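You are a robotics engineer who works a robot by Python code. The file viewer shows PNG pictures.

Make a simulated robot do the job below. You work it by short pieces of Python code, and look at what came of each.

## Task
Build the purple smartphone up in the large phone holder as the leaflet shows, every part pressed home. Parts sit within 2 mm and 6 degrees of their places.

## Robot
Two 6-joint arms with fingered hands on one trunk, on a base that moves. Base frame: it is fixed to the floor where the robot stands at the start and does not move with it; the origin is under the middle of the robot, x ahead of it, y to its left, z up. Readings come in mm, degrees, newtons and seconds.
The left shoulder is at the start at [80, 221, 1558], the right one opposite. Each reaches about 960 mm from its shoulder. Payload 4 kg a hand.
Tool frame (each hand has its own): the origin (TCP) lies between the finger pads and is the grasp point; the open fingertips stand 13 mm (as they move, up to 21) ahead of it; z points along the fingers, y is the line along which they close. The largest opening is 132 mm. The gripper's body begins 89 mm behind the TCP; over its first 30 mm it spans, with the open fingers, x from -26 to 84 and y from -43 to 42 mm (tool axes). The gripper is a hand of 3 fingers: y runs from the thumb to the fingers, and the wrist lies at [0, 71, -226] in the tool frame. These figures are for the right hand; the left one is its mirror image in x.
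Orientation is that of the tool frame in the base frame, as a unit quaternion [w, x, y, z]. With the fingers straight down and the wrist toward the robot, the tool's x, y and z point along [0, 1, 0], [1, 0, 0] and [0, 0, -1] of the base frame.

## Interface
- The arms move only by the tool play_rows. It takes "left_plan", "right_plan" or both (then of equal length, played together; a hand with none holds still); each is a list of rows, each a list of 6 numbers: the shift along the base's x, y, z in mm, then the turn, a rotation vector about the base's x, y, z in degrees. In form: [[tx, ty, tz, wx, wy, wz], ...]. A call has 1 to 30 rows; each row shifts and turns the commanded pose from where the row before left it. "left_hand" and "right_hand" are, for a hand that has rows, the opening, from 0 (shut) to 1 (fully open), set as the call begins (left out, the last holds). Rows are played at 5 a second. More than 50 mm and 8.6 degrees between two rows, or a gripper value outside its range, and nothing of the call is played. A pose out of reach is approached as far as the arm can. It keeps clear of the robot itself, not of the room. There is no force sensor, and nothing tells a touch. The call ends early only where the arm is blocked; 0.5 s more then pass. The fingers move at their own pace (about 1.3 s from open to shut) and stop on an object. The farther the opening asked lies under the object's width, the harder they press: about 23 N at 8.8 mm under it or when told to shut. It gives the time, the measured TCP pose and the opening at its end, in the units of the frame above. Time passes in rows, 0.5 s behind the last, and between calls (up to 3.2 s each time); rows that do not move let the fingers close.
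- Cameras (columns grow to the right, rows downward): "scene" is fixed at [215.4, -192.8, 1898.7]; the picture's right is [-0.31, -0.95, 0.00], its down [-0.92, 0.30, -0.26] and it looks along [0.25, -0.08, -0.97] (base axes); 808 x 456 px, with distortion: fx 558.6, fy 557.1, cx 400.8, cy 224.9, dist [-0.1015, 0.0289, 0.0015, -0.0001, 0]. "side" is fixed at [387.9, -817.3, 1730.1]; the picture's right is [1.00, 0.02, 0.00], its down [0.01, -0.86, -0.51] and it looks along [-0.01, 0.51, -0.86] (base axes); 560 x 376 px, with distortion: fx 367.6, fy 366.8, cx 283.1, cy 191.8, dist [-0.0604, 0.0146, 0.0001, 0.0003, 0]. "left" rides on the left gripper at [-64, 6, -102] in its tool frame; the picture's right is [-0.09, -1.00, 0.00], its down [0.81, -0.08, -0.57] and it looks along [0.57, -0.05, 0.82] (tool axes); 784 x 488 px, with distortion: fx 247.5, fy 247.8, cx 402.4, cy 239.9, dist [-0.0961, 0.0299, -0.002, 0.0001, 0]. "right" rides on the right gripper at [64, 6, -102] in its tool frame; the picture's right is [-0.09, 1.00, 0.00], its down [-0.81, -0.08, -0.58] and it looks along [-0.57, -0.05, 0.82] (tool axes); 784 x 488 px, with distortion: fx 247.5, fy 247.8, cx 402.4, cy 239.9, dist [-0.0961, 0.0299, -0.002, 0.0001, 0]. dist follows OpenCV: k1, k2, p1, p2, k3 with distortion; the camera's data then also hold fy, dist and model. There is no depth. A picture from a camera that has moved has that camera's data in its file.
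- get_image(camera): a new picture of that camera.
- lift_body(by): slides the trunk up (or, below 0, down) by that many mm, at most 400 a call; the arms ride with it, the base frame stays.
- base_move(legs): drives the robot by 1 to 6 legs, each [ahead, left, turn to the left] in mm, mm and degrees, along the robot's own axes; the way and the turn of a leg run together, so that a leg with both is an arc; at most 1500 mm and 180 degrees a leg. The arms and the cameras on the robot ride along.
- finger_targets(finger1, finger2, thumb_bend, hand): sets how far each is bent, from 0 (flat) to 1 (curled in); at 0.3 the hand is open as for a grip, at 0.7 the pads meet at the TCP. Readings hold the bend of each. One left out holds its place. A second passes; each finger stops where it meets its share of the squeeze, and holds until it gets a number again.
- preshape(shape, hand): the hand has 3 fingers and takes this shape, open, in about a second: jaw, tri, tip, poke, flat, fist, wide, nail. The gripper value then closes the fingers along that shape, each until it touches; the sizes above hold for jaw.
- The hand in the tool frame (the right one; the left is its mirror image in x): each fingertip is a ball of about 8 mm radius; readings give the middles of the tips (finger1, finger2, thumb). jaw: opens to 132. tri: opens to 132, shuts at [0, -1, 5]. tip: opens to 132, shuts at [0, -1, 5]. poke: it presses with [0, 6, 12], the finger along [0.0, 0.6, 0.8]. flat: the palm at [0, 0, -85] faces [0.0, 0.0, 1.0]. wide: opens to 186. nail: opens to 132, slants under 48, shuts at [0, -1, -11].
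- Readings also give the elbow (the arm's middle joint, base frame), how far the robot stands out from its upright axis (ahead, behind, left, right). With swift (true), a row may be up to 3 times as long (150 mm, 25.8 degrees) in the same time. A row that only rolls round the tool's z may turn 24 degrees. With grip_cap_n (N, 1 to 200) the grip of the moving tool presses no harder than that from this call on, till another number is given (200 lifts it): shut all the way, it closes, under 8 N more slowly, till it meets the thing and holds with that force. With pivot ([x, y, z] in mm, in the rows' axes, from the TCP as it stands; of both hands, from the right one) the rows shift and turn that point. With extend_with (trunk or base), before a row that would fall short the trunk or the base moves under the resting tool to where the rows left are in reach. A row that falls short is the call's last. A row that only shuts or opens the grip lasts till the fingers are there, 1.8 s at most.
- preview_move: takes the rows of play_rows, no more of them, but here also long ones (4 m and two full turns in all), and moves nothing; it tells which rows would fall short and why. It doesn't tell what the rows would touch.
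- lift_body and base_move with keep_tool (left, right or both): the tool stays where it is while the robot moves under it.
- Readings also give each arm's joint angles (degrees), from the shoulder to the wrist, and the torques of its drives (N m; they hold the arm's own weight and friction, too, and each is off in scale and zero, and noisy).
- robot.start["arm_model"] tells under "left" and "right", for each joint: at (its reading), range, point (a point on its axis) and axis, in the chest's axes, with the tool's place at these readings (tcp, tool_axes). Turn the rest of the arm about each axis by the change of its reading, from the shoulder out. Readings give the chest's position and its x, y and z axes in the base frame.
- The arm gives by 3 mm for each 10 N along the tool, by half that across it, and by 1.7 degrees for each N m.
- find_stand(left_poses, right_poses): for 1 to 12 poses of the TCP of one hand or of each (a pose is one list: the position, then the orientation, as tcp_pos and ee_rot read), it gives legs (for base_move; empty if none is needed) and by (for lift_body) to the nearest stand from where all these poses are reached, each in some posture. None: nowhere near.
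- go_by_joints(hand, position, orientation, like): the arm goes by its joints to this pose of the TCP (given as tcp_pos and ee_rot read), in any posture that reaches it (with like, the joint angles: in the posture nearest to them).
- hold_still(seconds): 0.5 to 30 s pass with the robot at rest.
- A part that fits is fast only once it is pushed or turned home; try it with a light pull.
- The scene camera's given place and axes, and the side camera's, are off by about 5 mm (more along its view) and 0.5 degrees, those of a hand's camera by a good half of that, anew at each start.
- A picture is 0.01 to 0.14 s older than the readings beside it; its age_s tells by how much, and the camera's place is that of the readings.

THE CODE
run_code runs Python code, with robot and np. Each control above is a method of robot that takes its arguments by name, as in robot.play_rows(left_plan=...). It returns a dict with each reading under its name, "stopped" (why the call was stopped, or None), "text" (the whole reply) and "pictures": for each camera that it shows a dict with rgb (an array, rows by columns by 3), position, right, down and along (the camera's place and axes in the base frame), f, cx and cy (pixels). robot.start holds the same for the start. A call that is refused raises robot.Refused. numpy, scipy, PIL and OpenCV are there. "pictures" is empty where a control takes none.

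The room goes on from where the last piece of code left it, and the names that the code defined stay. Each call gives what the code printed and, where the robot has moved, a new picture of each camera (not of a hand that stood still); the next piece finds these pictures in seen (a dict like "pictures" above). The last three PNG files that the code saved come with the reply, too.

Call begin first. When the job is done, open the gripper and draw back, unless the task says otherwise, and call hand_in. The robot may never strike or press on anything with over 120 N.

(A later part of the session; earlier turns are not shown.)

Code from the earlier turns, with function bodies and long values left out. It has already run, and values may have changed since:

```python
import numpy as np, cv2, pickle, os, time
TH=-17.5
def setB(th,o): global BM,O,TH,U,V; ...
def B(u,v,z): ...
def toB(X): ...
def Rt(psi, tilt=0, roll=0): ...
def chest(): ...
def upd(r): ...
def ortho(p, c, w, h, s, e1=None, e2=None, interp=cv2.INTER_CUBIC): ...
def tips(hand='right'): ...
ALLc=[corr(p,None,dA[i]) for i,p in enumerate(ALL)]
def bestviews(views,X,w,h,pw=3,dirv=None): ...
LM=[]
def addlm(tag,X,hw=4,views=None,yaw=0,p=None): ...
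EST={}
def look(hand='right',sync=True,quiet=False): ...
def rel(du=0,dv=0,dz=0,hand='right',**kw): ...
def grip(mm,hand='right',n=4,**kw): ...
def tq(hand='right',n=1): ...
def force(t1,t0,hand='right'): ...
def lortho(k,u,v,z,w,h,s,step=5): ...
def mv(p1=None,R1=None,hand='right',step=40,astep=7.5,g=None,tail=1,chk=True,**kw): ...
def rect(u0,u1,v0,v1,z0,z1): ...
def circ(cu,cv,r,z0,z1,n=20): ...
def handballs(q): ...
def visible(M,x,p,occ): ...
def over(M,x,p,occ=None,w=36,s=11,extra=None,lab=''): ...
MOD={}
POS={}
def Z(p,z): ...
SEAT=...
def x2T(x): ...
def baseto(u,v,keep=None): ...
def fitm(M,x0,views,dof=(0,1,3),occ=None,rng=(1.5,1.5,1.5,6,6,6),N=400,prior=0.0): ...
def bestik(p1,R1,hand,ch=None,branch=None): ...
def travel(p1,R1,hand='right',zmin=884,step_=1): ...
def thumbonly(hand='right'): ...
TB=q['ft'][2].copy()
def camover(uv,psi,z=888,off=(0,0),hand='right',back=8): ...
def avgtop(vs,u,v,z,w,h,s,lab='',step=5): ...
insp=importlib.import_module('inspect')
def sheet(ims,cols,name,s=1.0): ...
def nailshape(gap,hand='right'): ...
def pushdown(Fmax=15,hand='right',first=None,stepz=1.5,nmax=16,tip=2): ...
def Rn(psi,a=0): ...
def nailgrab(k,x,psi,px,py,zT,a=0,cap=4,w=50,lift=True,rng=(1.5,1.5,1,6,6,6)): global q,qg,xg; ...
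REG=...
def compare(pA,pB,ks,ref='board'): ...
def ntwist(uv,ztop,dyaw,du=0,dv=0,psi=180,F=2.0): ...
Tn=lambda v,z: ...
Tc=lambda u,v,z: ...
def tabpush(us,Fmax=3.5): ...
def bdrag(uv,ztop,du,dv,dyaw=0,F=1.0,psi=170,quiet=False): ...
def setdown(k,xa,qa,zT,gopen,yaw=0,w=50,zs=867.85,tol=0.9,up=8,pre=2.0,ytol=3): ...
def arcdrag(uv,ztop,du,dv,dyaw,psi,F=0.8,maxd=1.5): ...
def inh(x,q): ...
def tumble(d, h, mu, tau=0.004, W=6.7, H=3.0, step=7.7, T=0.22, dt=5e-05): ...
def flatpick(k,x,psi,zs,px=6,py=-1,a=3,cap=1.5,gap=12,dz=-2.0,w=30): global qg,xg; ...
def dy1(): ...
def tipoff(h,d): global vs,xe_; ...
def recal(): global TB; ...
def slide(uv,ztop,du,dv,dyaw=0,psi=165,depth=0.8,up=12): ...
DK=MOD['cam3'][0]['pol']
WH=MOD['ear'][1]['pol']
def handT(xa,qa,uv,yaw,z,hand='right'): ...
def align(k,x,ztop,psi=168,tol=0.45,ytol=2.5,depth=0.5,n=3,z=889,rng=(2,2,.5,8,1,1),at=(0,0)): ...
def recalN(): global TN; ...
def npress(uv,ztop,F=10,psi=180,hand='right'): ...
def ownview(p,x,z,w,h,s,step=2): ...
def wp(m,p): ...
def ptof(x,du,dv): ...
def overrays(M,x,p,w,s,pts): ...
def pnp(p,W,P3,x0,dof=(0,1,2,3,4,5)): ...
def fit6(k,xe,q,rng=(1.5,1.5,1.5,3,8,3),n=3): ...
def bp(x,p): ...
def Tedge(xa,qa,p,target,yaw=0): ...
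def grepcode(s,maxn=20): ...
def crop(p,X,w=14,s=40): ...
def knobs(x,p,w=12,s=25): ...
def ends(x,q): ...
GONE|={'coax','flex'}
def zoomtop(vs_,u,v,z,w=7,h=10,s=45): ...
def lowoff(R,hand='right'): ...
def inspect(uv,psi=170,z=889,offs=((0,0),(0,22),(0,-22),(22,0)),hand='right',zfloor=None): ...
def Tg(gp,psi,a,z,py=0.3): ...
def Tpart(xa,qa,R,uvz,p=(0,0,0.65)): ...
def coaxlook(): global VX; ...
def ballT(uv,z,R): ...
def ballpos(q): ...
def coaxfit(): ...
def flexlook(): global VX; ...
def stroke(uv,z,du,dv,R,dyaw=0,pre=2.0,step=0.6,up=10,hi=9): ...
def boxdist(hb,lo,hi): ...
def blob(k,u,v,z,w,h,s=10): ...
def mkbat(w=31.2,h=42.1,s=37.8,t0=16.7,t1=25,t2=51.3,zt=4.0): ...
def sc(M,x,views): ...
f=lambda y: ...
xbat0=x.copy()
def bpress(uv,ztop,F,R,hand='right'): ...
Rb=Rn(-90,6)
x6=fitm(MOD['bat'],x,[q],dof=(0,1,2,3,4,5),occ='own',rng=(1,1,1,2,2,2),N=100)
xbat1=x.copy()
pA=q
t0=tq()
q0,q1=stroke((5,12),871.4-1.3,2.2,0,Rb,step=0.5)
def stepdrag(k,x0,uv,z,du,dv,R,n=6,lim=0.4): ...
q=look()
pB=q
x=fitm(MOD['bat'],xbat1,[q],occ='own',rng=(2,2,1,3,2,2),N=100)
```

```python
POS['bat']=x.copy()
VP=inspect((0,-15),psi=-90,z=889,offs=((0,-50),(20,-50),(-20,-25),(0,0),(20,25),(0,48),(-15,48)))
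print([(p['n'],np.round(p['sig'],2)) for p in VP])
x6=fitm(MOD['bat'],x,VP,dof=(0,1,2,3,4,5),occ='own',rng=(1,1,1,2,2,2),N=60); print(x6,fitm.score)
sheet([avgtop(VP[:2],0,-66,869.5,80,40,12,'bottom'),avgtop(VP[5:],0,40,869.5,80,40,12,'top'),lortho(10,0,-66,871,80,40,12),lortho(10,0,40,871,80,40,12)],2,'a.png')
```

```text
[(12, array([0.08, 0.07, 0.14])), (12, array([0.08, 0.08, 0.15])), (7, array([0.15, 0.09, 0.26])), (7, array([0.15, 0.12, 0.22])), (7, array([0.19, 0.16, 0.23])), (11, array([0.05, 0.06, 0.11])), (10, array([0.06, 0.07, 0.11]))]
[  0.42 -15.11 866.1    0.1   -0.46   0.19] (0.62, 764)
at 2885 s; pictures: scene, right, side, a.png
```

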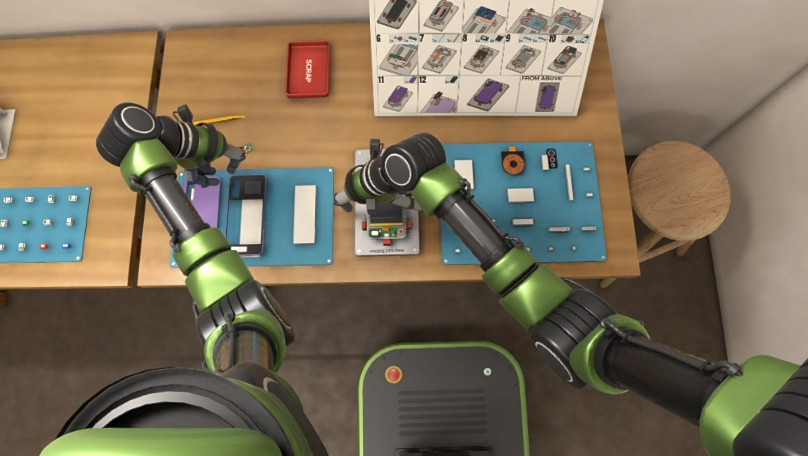

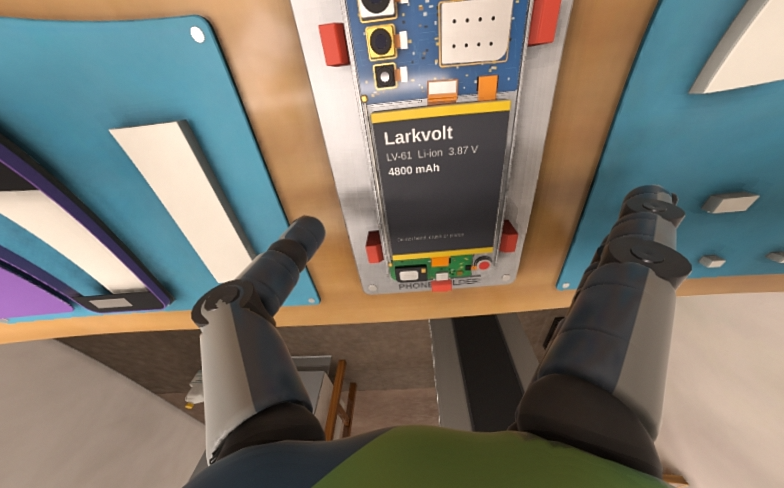

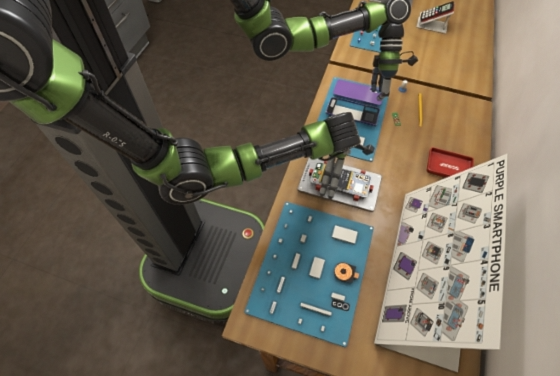

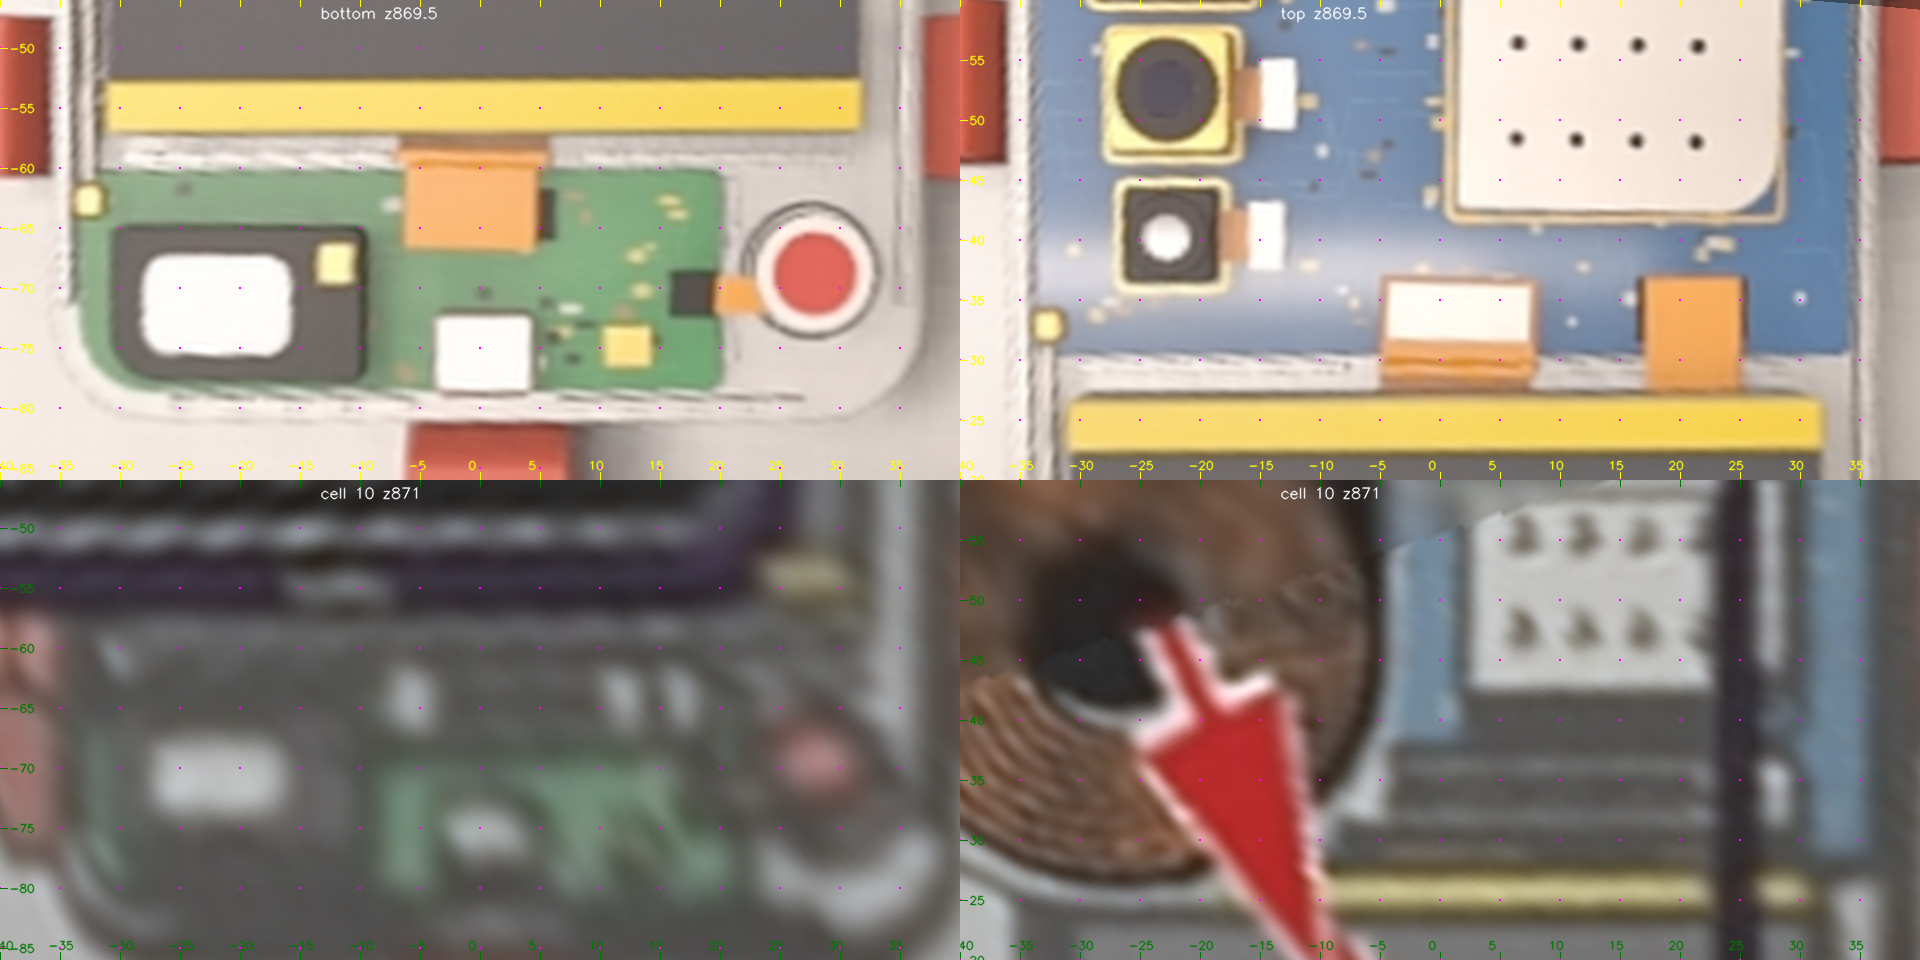

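```python
ZB=871.0
for (u,v) in [(-22,15),(-10,15),(2,15),(-22,6),(-8,6),(11,6),(-21,-1),(-6,-1),(-22,-42),(-8,-42),(8,-42)]:
    addlm('batS',B(u,v,ZB),4,VP)
for (u,v,z) in [(-21.6,-71.3,871.1),(-11.9,-68,871.1),(27.8,-68.8,869.9),(12.3,-74.8,868.6)]:
    addlm('botS',B(u,v,z),5 if u in(-21.6,27.8) else 3.5,VP[:2])
print(len(LM))
```

```text
113
at 2885 s; pictures: none, as the robot has not moved
```

```python
mv(Z(EST['right'][0],905),tail=0)
T,R=camover((364,-66.8),-90,905); print(bestik(T,R,'right'))
mv(T,R,step=40)
VBR=inspect((364,-66.8),psi=-90,z=876,offs=((-28,0),(28,0),(0,35),(0,-35),(-50,10),(45,20)))
print([(p['n'],np.round(p['sig'],2)) for p in VBR])
sheet([avgtop(VBR[:1],335,-66.8,852.8,50,18,19,'long'),avgtop(VBR[1:2],392.5,-66.8,852.8,50,18,19,'short')]+[crop(p,(335,-66.8,852.8),w=48,s=20)[300:660] if j==0 else crop(p,(392.5,-66.8,852.8),w=48,s=20)[300:660] for p in VBR[2:4] for j in (0,1)],2,'a.png')
```

```text
(array([  16.96,  -14.36,    0.  ,  112.17,   40.1 , -106.71,   82.4 ]), np.float64(8.28830717029713))
[(2, array([0.1 , 0.14, 0.19])), (2, array([0.12, 0.13, 0.37])), (3, array([0.14, 0.11, 0.23])), (1, array([0.22, 0.2 , 0.51])), (2, array([0.14, 0.21, 0.16])), (2, array([0.12, 0.15, 0.33]))]
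at 2896 s; pictures: scene, right, side, a.png
```

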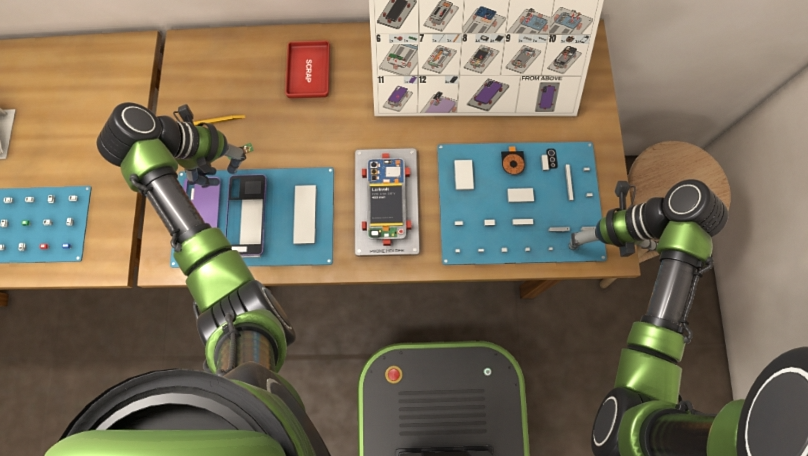

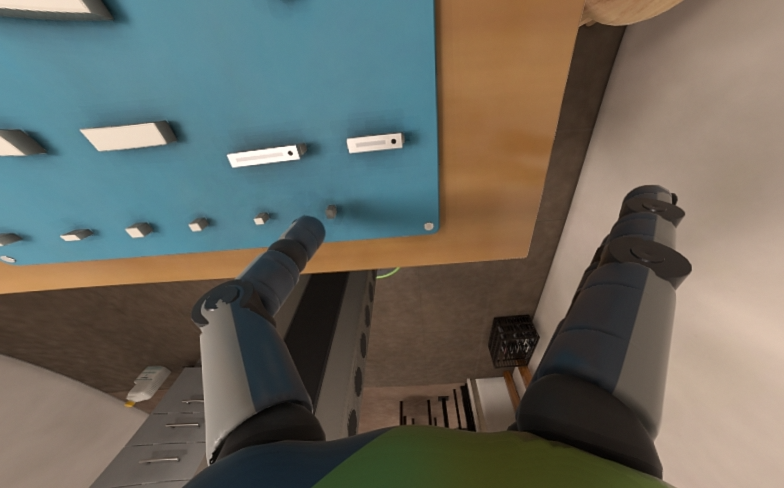

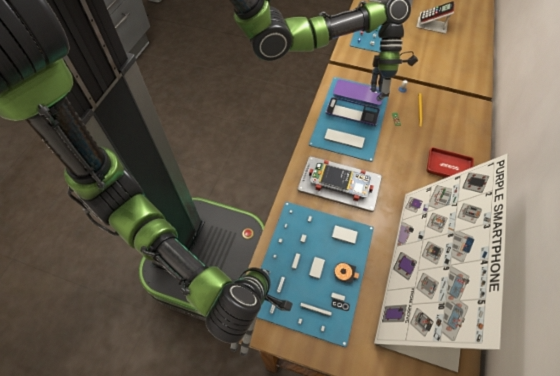

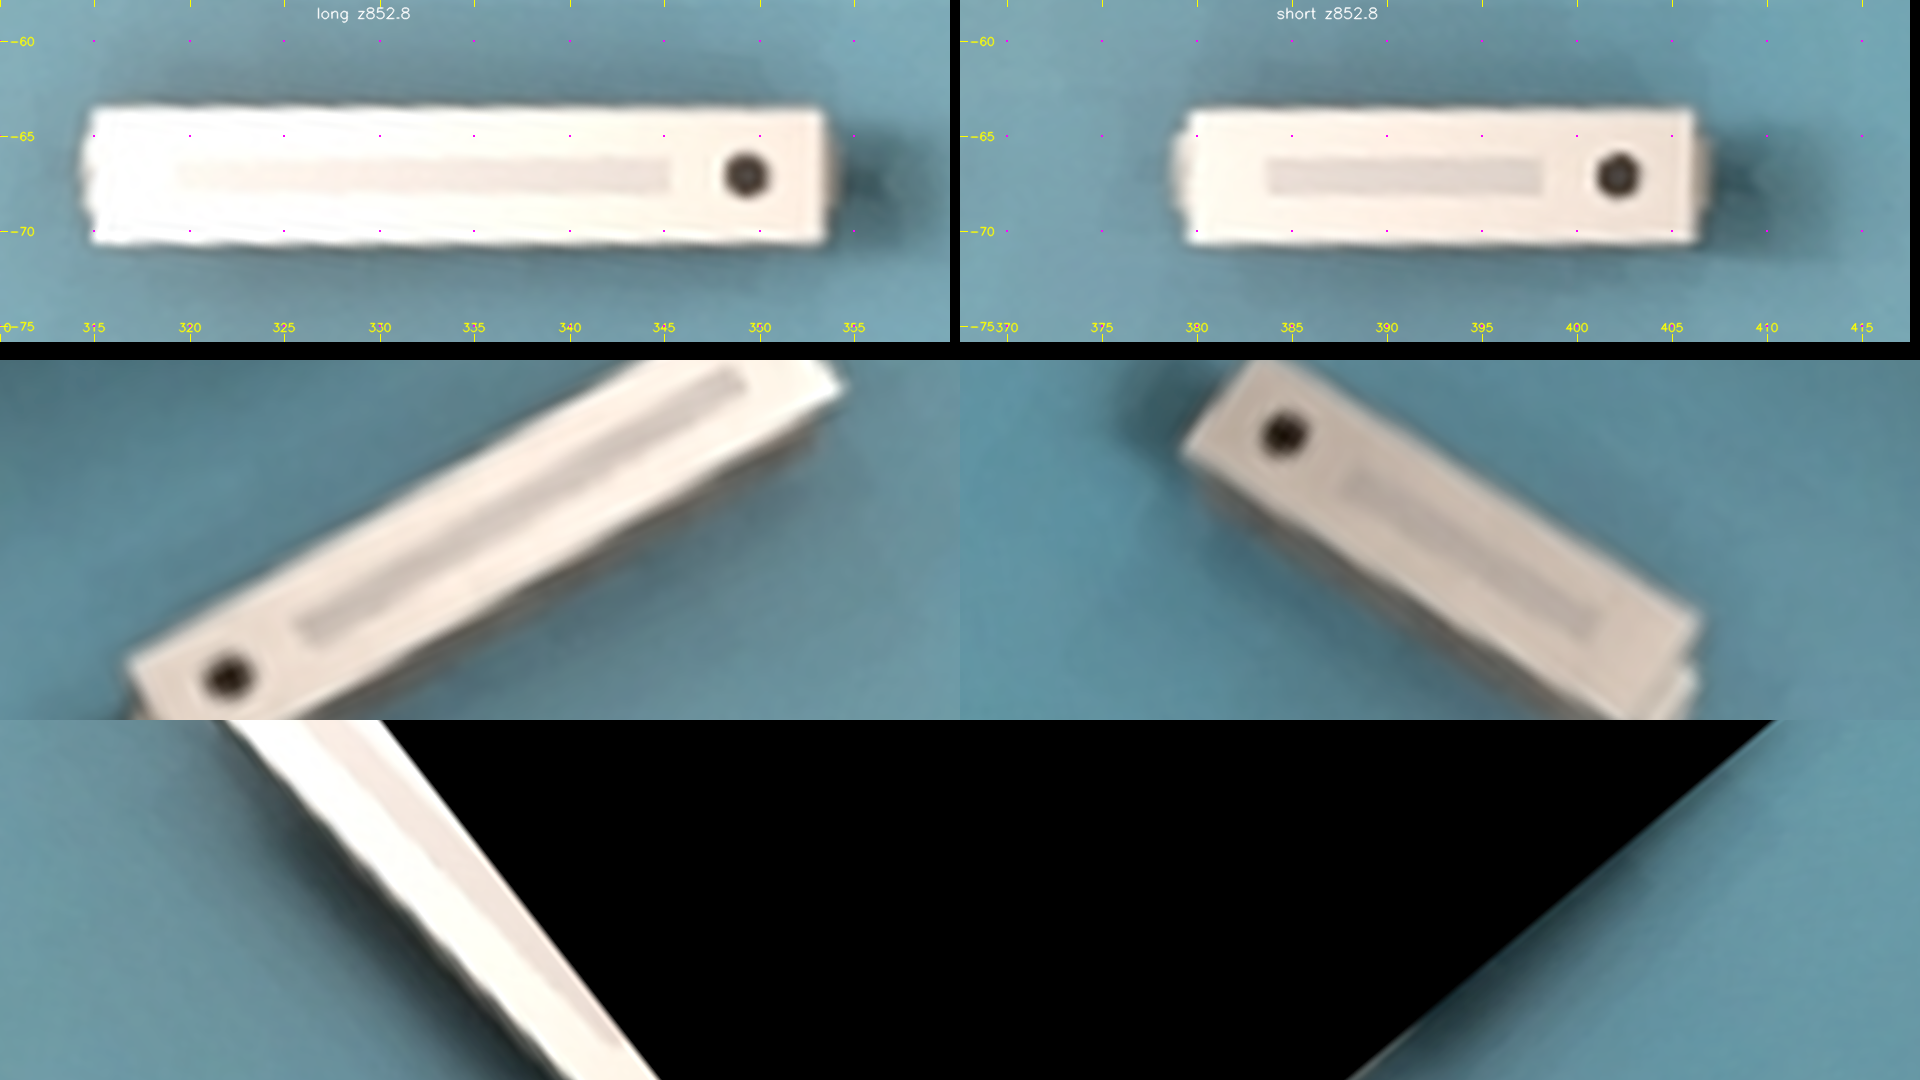

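```python
def mkbr(L,h=2.5,W=3.5): return [wp(rect(-L,L,-W,W,h,h),WH),wp(circ(L-4.1,0,1.2,h,h,12),DK),wp(rect(-L+4.2,L-8.1,-0.95,0.95,h,h),DK)]
for nm,L,c in (('br1',19.3,(334.1,-67.1)),('br2',13.45,(392.9,-67.1))):
    M=mkbr(L,0)
    vv=[p for p in VBR if len(visible(M,np.r_[c,853,0,0,0],p,handballs(p))[0])>40]
    x=fitm(M,[*c,853.5,0],vv,dof=(0,1,2,3),occ='own',rng=(1,1,2,2,1,1),N=200); print(nm,len(vv),x,fitm.score)
    for p in vv: print('   ',np.round(toB(p['position'])),fitm(M,x,[p],occ='own',N=40)[:4],fitm.score)
    old=bestviews(ALLc,B(*c,853),44,12)[:5]
    x=fitm(M,x,old,dof=(0,1,2,3),rng=(1,1,2,2,1,1),N=200); print(nm,'old',x,fitm.score,[np.round(toB(p['position'])) for p in old])
print([(l['tag'],toB(l['X'])) for l in LM if l['tag'] in('br1','br2','coil')])
```

```text
br1 6 [334.41 -66.9  853.71  -0.1    0.     0.  ] (0.68, 743)
    [336. -59. 980.] [334.07 -67.   853.71   0.01] (0.74, 134)
    [393. -59. 979.] [334.8  -67.06 853.71   0.05] (0.69, 134)
    [363. -23. 979.] [334.21 -66.89 853.71   0.19] (0.77, 134)
    [365. -94. 980.] [334.23 -66.49 853.71  -0.14] (0.74, 67)
    [314. -49. 978.] [334.65 -66.99 853.71   0.03] (0.73, 134)
    [409. -39. 979.] [334.48 -66.69 853.71   0.01] (0.74, 134)
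br1 old [334.57 -66.82 854.36   0.03   0.     0.  ] (0.71, 670) [array([303., -65., 985.]), array([383., -64., 986.]), array([ 340.,  -98., 1023.]), array([ 305., -106.,  986.]), array([ 296.,  -64., 1062.])]
br2 5 [392.83 -66.98 853.28   0.02   0.     0.  ] (0.71, 630)
    [336. -59. 980.] [392.61 -67.02 853.28  -0.13] (0.72, 126)
    [393. -59. 979.] [392.8  -67.07 853.28   0.08] (0.79, 126)
    [363. -23. 979.] [392.72 -66.89 853.28   0.07] (0.65, 126)
    [314. -49. 978.] [393.23 -66.98 853.28  -0.06] (0.7, 126)
    [409. -39. 979.] [392.83 -66.83 853.28  -0.1 ] (0.79, 126)
br2 old [392.57 -66.81 854.44  -0.03   0.     0.  ] (0.71, 630) [array([383., -64., 986.]), array([ 380., -105.,  986.]), array([ 340.,  -98., 1023.]), array([303., -65., 985.]), array([ 296.,  -64., 1062.])]
[('coil', array([262.69,  67.33, 852.79])), ('coil', array([253.59,  88.43, 852.5 ])), ('coil', array([249.66,  75.16, 852.73])), ('coil', array([259.42,  86.02, 852.75])), ('coil', array([264.  ,  88.35, 852.67])), ('coil', array([259.64,  75.6 , 852.76])), ('coil', array([247.25,  67.18, 852.78])), ('br2', array([400.5, -66.7, 852.8])), ('br1', array([348.5, -66.7, 852.8]))]
at 2896 s; pictures: none, as the robot has not moved
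```

```python
sheet([lortho(10,5,-64,870.3,48,20,20),lortho(10,12,34,870.3,48,20,20),lortho(9,5,-64,870.3+29,48,20,20),lortho(9,12,34,870.3+29,48,20,20)],2,'a.png')
for nm,a in (('usb',(0.35,-75.4,870.65,8,6)),('spk',(-21.6,-71.3,871.1,14,9)),('motor',(27.8,-68.8,869.9,8,8)),('sL',(-6,-63.6,870.3,5,7)),('sM',(11.6,-63.6,870.3,4.5,7)),('sR',(16.4,-63.6,870.3,4.5,7)),('lR',(27.8,34.5,870.3,4,7))):
    print(nm,blob(10,*a), blob(9,*a) if nm in('usb','spk','motor') else '')
```

```text
usb [  0.14 -75.01] [  0.44 -75.11]
spk [-21.88 -70.97] [-21.54 -71.09]
motor [ 27.72 -68.49] [ 27.85 -68.58]
sL [ -5.94 -63.78] 
sM [ 11.64 -63.41] 
sR [ 16.56 -63.53] 
lR [27.77 34.88]
at 2896 s; pictures: a.png
```

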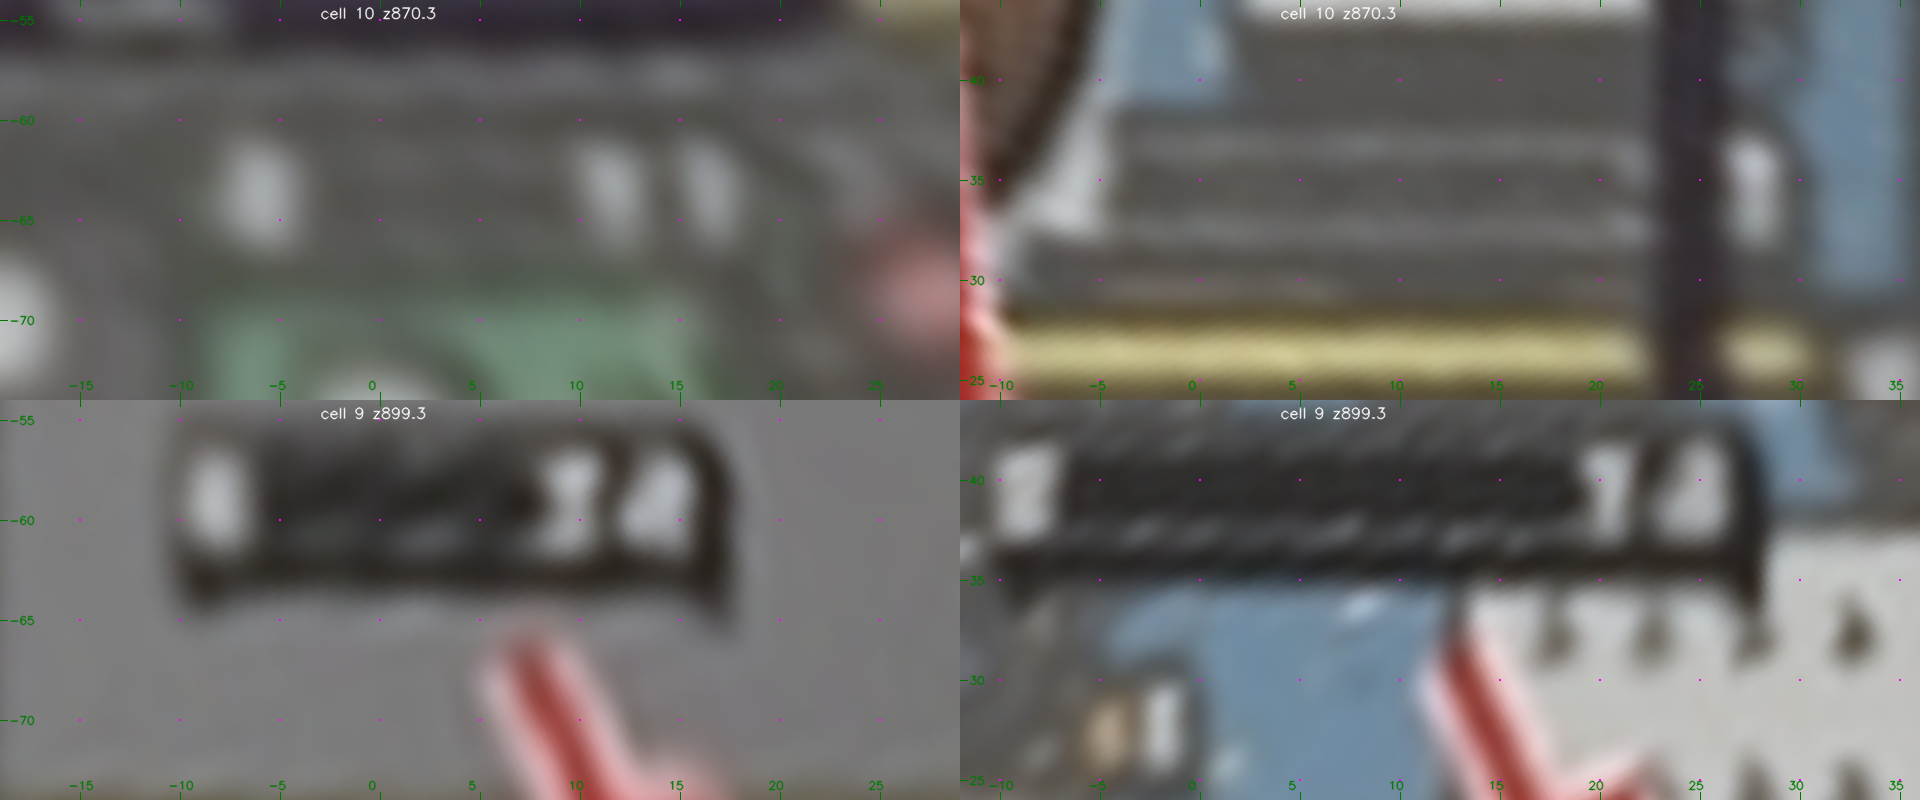

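```python
SEAT['br2']=np.array([5.15,-63.9,867.85,0]); SEAT['br1']=np.array([10.4,34.35,867.85,0])
MOD['br1']=mkbr(19.3,2.4); MOD['br2']=mkbr(13.45,2.4)
POS['br1']=np.array([334.4,-66.9,851.9,0,0,0]); POS['br2']=np.array([392.7,-66.9,851.9,0,0,0])
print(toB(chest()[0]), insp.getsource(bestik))
c0=toB(chest()[0])
for bu in (230,260,290):
  for bv in (-479,):
    sh=(bu,bv,c0[2])
    def mg(uvz,R):
        b=bestik(B(*uvz),R,'right',ch=(B(*sh),TH)); return None if b is None else (round(b[1]),int(b[0][6]),int(b[0][3]))
    print(bu,[mg(p,Rn(180,5)) for p in ((393,-67,850),(393,-67,885),(334,-67,850),(5,-64,870),(10,34,870),(10,34,890),(255,70,850),(0,0,870))], bestik(B(-300,40,930),Rt(110),'left',ch=(B(*sh),TH)))
```

```text
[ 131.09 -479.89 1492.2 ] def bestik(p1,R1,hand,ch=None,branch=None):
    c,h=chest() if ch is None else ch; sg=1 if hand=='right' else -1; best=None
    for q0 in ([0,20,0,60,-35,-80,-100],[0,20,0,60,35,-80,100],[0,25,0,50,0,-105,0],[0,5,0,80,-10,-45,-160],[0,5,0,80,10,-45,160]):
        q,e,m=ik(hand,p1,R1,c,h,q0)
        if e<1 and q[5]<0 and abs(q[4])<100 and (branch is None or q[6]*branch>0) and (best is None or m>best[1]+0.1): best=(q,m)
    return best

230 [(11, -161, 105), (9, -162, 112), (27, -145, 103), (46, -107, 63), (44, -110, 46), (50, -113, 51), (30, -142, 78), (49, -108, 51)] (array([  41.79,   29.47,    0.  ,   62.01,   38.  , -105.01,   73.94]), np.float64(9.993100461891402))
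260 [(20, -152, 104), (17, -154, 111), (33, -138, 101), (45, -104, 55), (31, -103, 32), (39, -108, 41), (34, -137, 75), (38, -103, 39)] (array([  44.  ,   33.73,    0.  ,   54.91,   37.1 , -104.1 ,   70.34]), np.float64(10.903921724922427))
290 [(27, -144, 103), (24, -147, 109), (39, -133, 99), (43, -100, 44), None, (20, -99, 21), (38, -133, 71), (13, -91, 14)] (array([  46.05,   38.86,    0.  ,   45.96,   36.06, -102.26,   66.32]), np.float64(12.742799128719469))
at 2896 s; pictures: none, as the robot has not moved
```

```python
mv(Z(EST['right'][0],935),tail=0); upd(robot.preshape(shape='jaw',hand='right')); grip(30,n=2)
mv(B(330,-40,935),Rt(-90),tail=0)
baseto(250,-479,keep='both')
travel(B(340,-60,930),Rn(180,5)); look()
nailshape(16)
mv(B(392.7,-66.9,880),Rn(180,5),tail=2); q=look()
x=fitm(MOD['br2'],POS['br2'],[q],occ='own',N=100); print(x,fitm.score)
sheet([over(MOD['br2'],x,q,handballs(q),w=50,s=14)],1,'a.png')
```

```text
Traceback (most recent call last):
  File "code297", line 1, in <module>
    mv(Z(EST['right'][0],935),tail=0); upd(robot.preshape(shape='jaw',hand='right')); grip(30,n=2)
    ~~^^^^^^^^^^^^^^^^^^^^^^^^^^^^^^^
  File "code64", line 21, in mv
    if m<0.5 or e>1 or cl<5 or lf<10: raise Exception('path not ok: margin %.0f err %.1f arms %.0f leaflet %.0f q %s to %s'%(m,e,cl,lf,np.round(q),toB(p1)))
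                                      ^^^^^^^^^^^^^^^^^^^^^^^^^^^^^^^^^^^^^^^^^^^^^^^^^^^^^^^^^^^^^^^^^^^^^^^^^^^^^^^^^^^^^^^^^^^^^^^^^^^^^^^^^^^^^^^^^^^^^^
Exception: path not ok: margin -0 err 0.0 arms 312 leaflet 255 q [  23.   -9.    0.  112.   41. -115.   81.] to [ 404.73 -103.83  935.  ]
at 2896 s; pictures: none, as the robot has not moved
```

```python
mv(Z(EST['right'][0],892),tail=0)
mv(B(330,10,930),Rt(-90),tail=0); upd(robot.preshape(shape='jaw',hand='right')); grip(30,n=2)
baseto(250,-479,keep='both')
travel(B(340,-30,925),Rn(180,5)); look()
nailshape(16)
mv(B(392.7,-66.9,880),Rn(180,5),tail=2); q=look()
x=fitm(MOD['br2'],POS['br2'],[q],occ='own',N=100); print(x,fitm.score)
sheet([over(MOD['br2'],x,q,handballs(q),w=50,s=14)],1,'a.png')
```

```text
chest [ 247.87 -478.   1492.3 ]
look r 1484 T [341.79 -30.97 924.98] dev [ 1.79 -0.97 -0.02] rot [-0.1   0.1  -0.01] n 5 sz 0.16
nail 15.5 [[12.0, 16.0, -11.3], [-12.3, 15.2, -11.4], [-0.4, -16.8, -11.7]] [0.71, 0.71, 0.51]
look r 1485 T [391.75 -66.91 881.05] dev [-0.95 -0.01  1.05] rot [0.21 0.13 0.05] n 2 sz 0.25
[393.   -66.97 851.9   -0.04   0.     0.  ] (0.75, 126)
at 2921 s; pictures: scene, right, side, a.png
```

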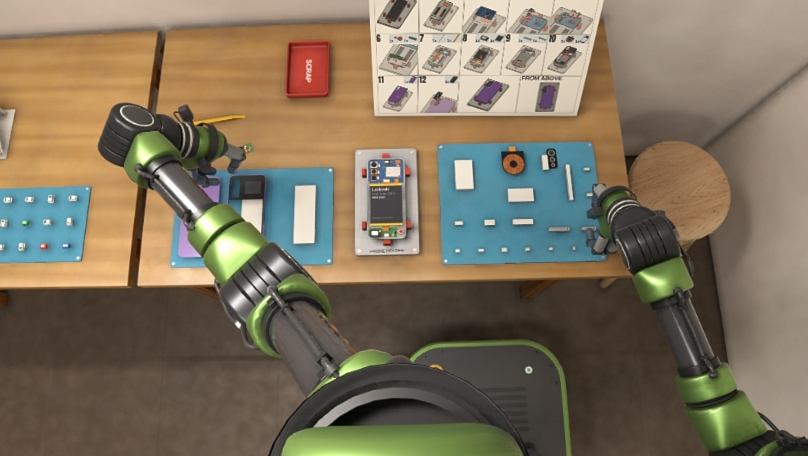

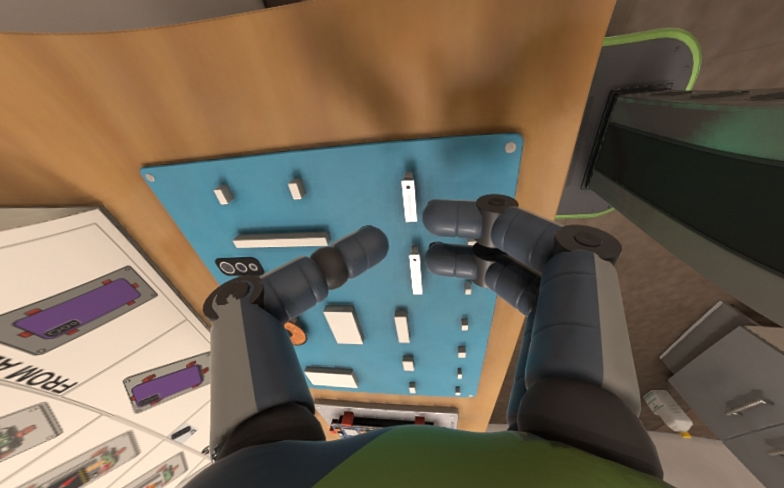

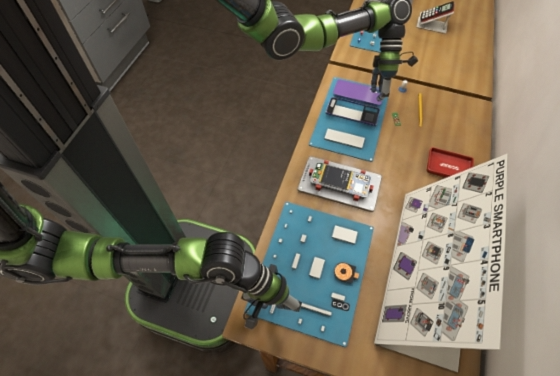

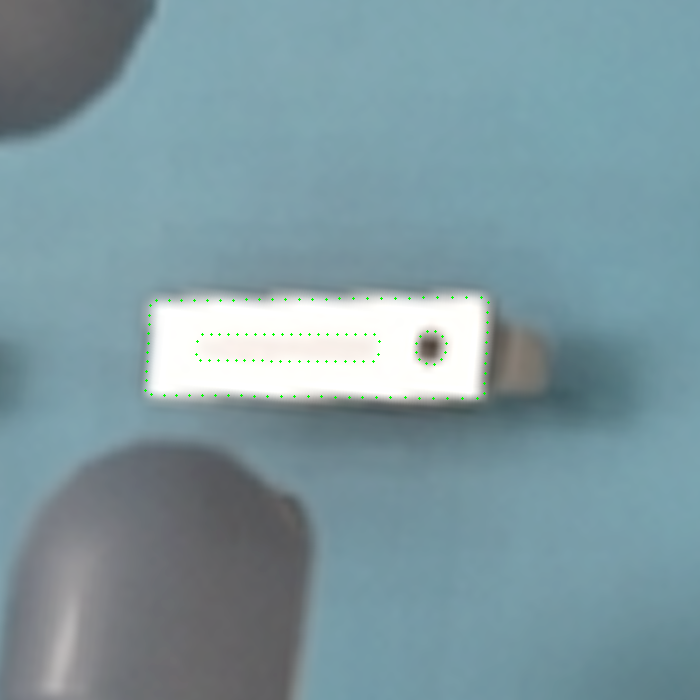

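```python
grepcode('nailgrab(',12)
```

```text
code130: xh,q=nailgrab('shield',x,180,2,-1.2,850.6,a=5,lift=False)
code136: xh,q=nailgrab('fcam',x,psi,5.5,-1,851.0,a=6,cap=3,w=36,lift=False)
code154: xh,q=nailgrab('shield',x,180,2,-1.2,866.75,a=5,cap=2.5,lift=False)
code166: xh,q=nailgrab('ear',x,psi,6,-1,850.4,a=6,cap=3,w=36,rng=(1,1,1,5,6,6))
code208: xh,q=nailgrab('vib',x,166,6,-1.2,854.6,a=5,cap=1.5,w=44)
code210: for s_ in ('nailgrab(','setdown(','flatpick(','carryto('): grepcode(s_,8)
at 2921 s; pictures: none, as the robot has not moved
```

```python
GONE|={'br2','br1'}
xh,q=nailgrab('br2',x,180,0,-1.2,850.6,a=5,cap=1.5,w=44,lift=False)
x6=fit6('br2',xh,q,rng=(1,1,1.5,3,15,3))
```

```text
seen [392.14 -66.62 851.9   -0.4 ] (0.77, 126)
settle r 1492 T [391.85 -67.89 851.06] err [-0.29 -0.07  0.46] rot [ 0.35 -0.32 -0.18] n 2 it 3
nail 0.0 [[12.2, 5.6, -10.5], [-12.3, 6.2, -10.6], [0.1, -7.3, -12.6]] [0.75, 0.75, 0.6]
look r 1493 T [391.78 -67.93 851.11] dev [-0.07 -0.04  0.05] rot [-0. -0. -0.] n 2 sz 0.20
shut [392.95 -66.92 851.9   -2.38] (0.38, 22)
   [393.62 -67.07 852.89  -2.76  -0.18  -1.31] (0.39, 22)
   [393.19 -67.61 852.75  -0.4   -4.79   0.77] (0.39, 21)
   [393.46 -67.6  853.19  -0.63  -3.07   0.73] (0.39, 21)
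at 2929 s; pictures: scene, right, side, a.png
```

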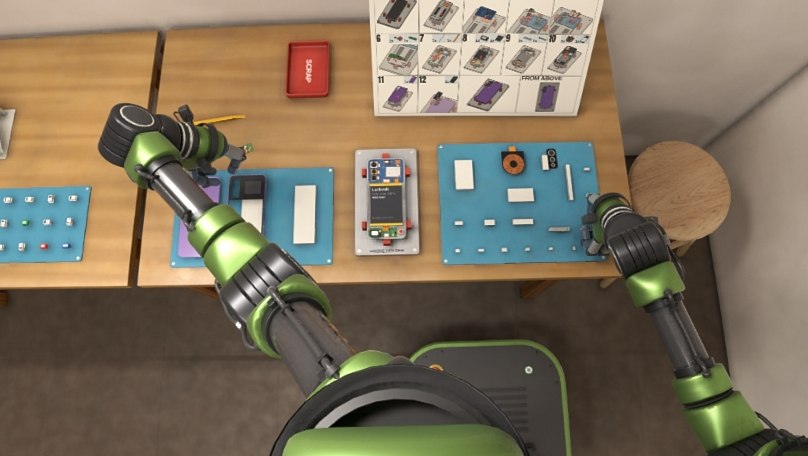

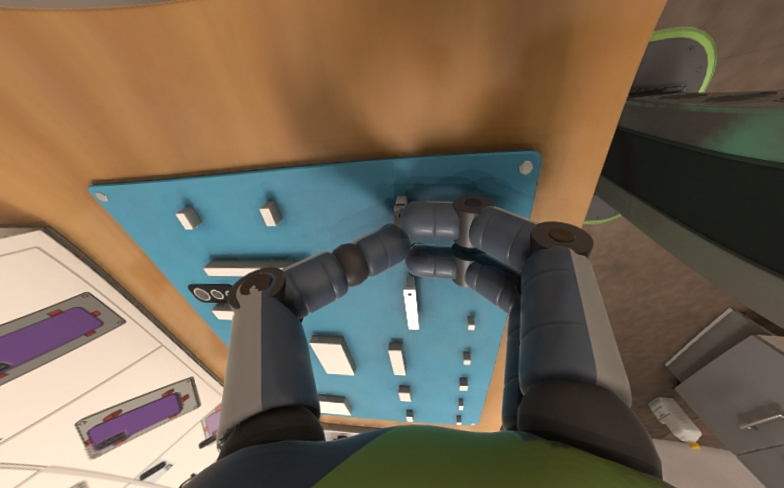

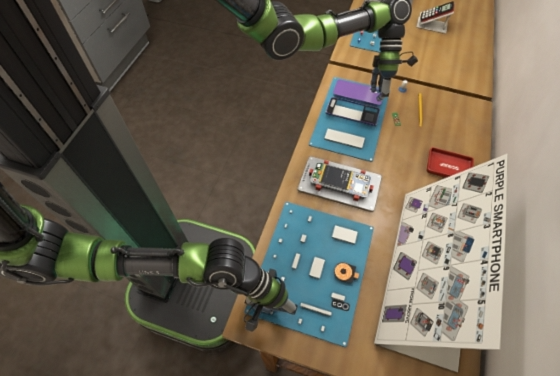

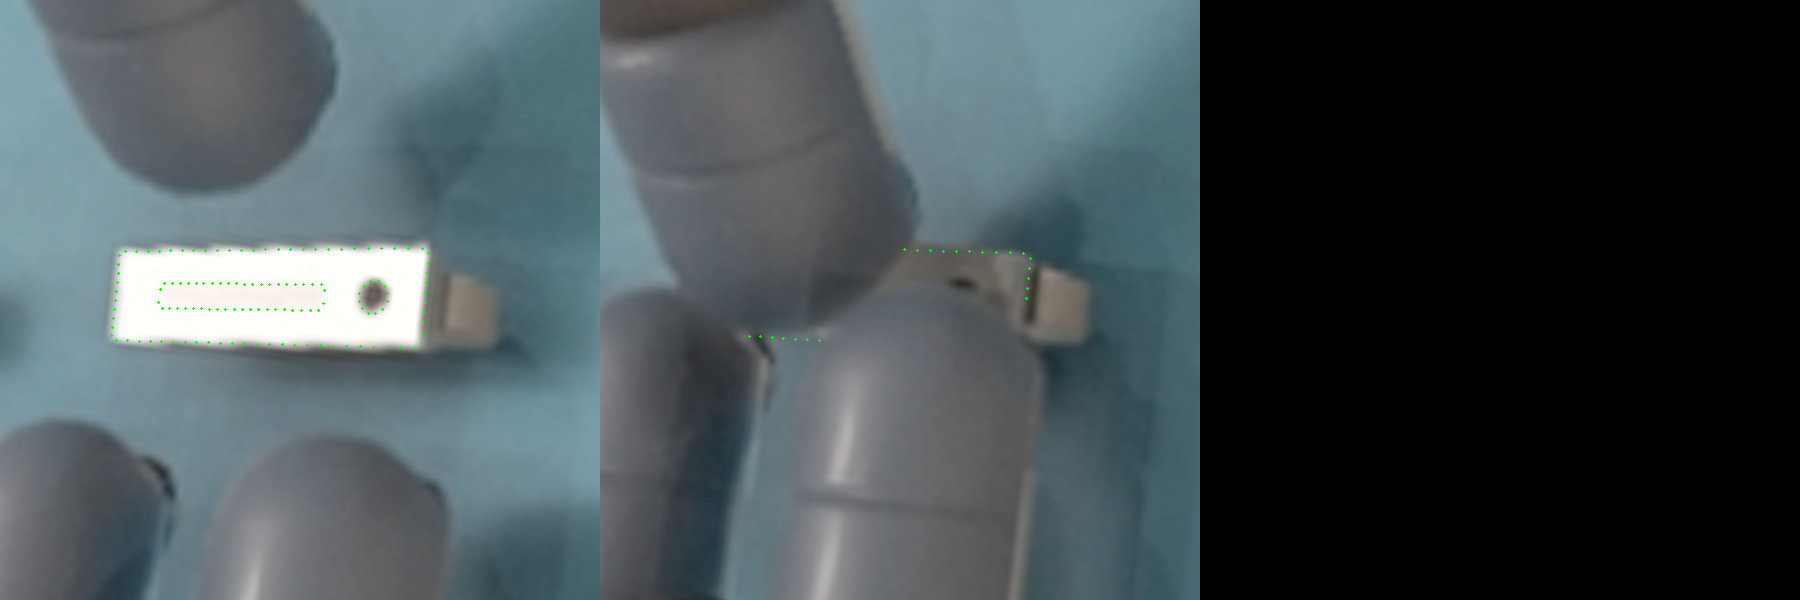

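```python
qs_=[q]
rel(dz=3,step=1,tail=2); q=look(); tips(); qs_.append(q)
def tv(q,c=(0,0,-3),w=44,s=14):
    T,R=q['T'],q['R']; cc=T+R@np.array(c,float); d=cc-q['position']; d/=np.linalg.norm(d); e1=R[:,0]-d*(R[:,0]@d); e1/=np.linalg.norm(e1); e2=np.cross(-d,e1)
    return (255*(ortho(q,cc,w,w,s,e1,e2)/255)**0.6).astype(np.uint8)
sheet([tv(p) for p in qs_],3,'a.png')
```

```text
look r 1494 T [392.53 -67.24 854.02] dev [ 0.68  0.65 -0.04] rot [ 0.03 -0.02  0.1 ] n 1 sz 0.25
nail 0.0 [[12.2, 5.6, -10.5], [-12.0, 5.2, -10.6], [0.4, -5.8, -11.2]] [0.75, 0.76, 0.6]
at 2930 s; pictures: scene, right, side, a.png
```

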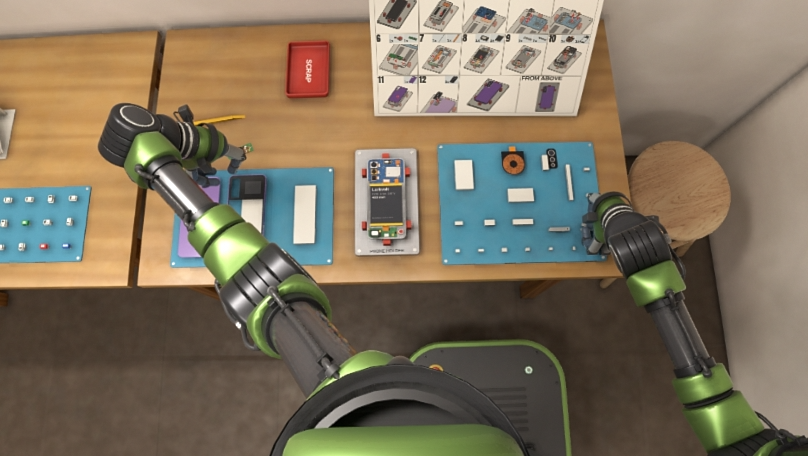

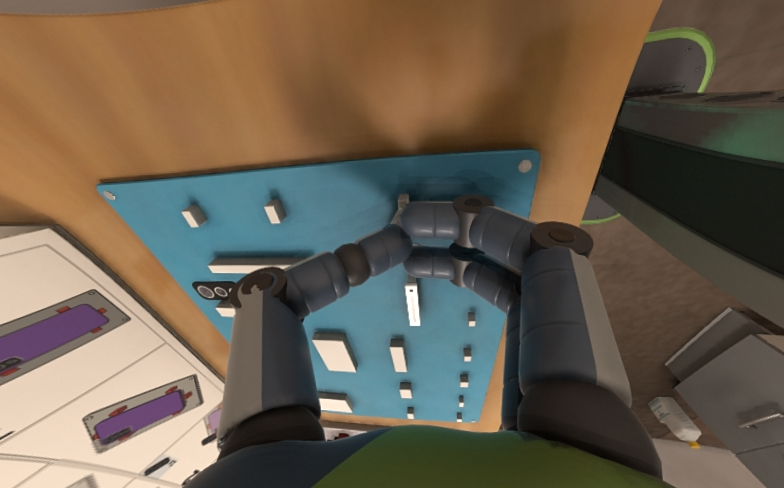

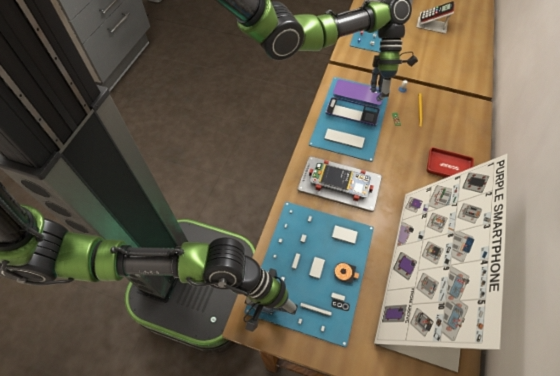

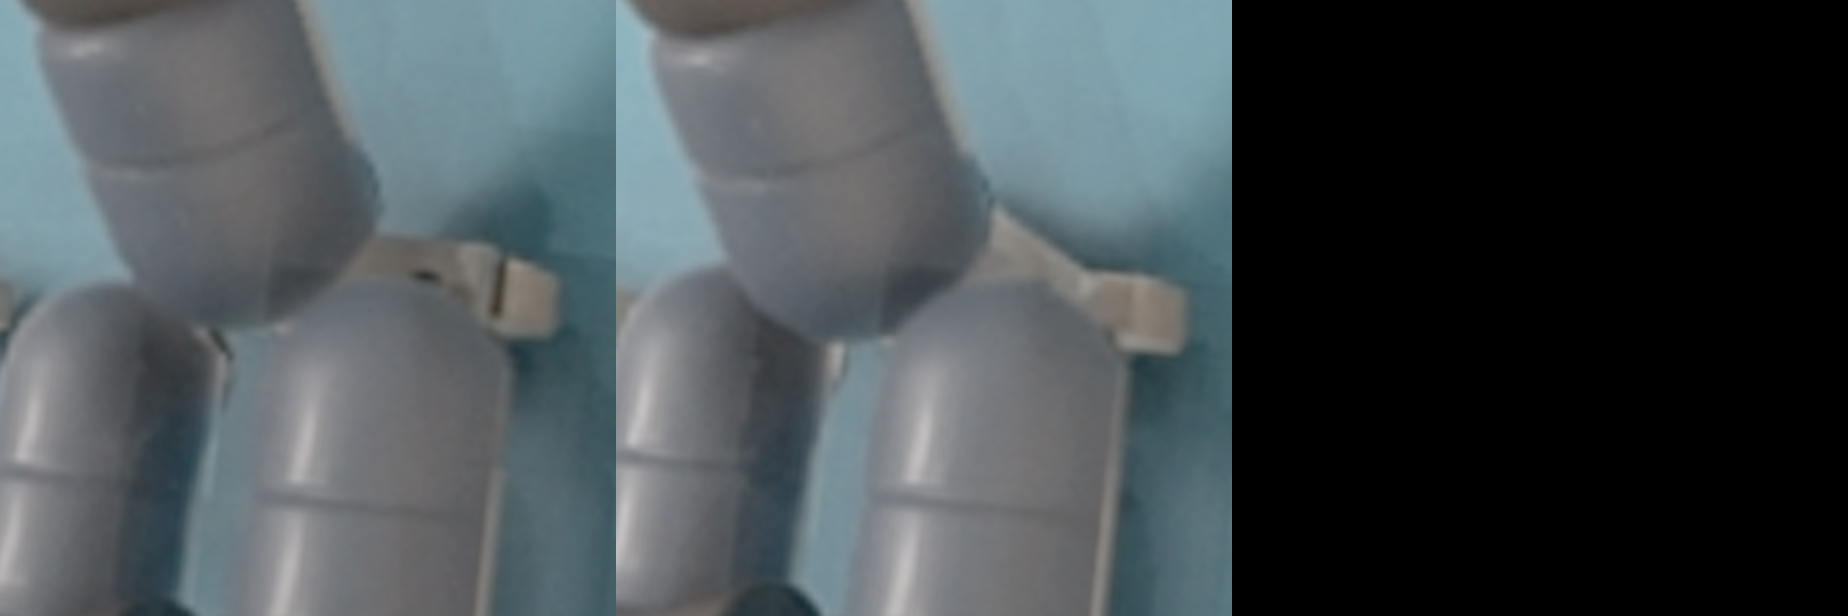

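```python
grip(8,n=4,grip_cap_n=3); tips(); q=look(sync=False); qs_=[q]
grip(22,n=4); tips(); q=look(sync=False); qs_.append(q)
rel(dz=10,step=3,tail=2); q=look(); qs_.append(q)
sheet([tv(qs_[0]),tv(qs_[1]),tv(qs_[2],c=(0,0,7))],3,'a.png')
```

```text
nail 8.6 [[12.4, 12.1, -10.2], [-11.7, 11.4, -11.8], [-0.2, -14.2, -11.2]] [0.73, 0.73, 0.54]
look r 1495 T [392.47 -67.18 853.98] dev [-0.06  0.05 -0.04] rot [0.01 0.   0.01] n 1 sz 0.25
nail 22.5 [[11.8, 19.2, -10.2], [-11.9, 18.6, -9.9], [-0.7, -19.6, -12.5]] [0.69, 0.69, 0.48]
look r 1496 T [392.48 -67.2  853.98] dev [-0.05  0.04 -0.03] rot [0.01 0.   0.01] n 1 sz 0.24
look r 1497 T [391.4  -67.62 863.82] dev [-1.13 -0.38 -0.2 ] rot [ 0.05 -0.06 -0.1 ] n 2 sz 0.21
at 2934 s; pictures: scene, right, side, a.png
```

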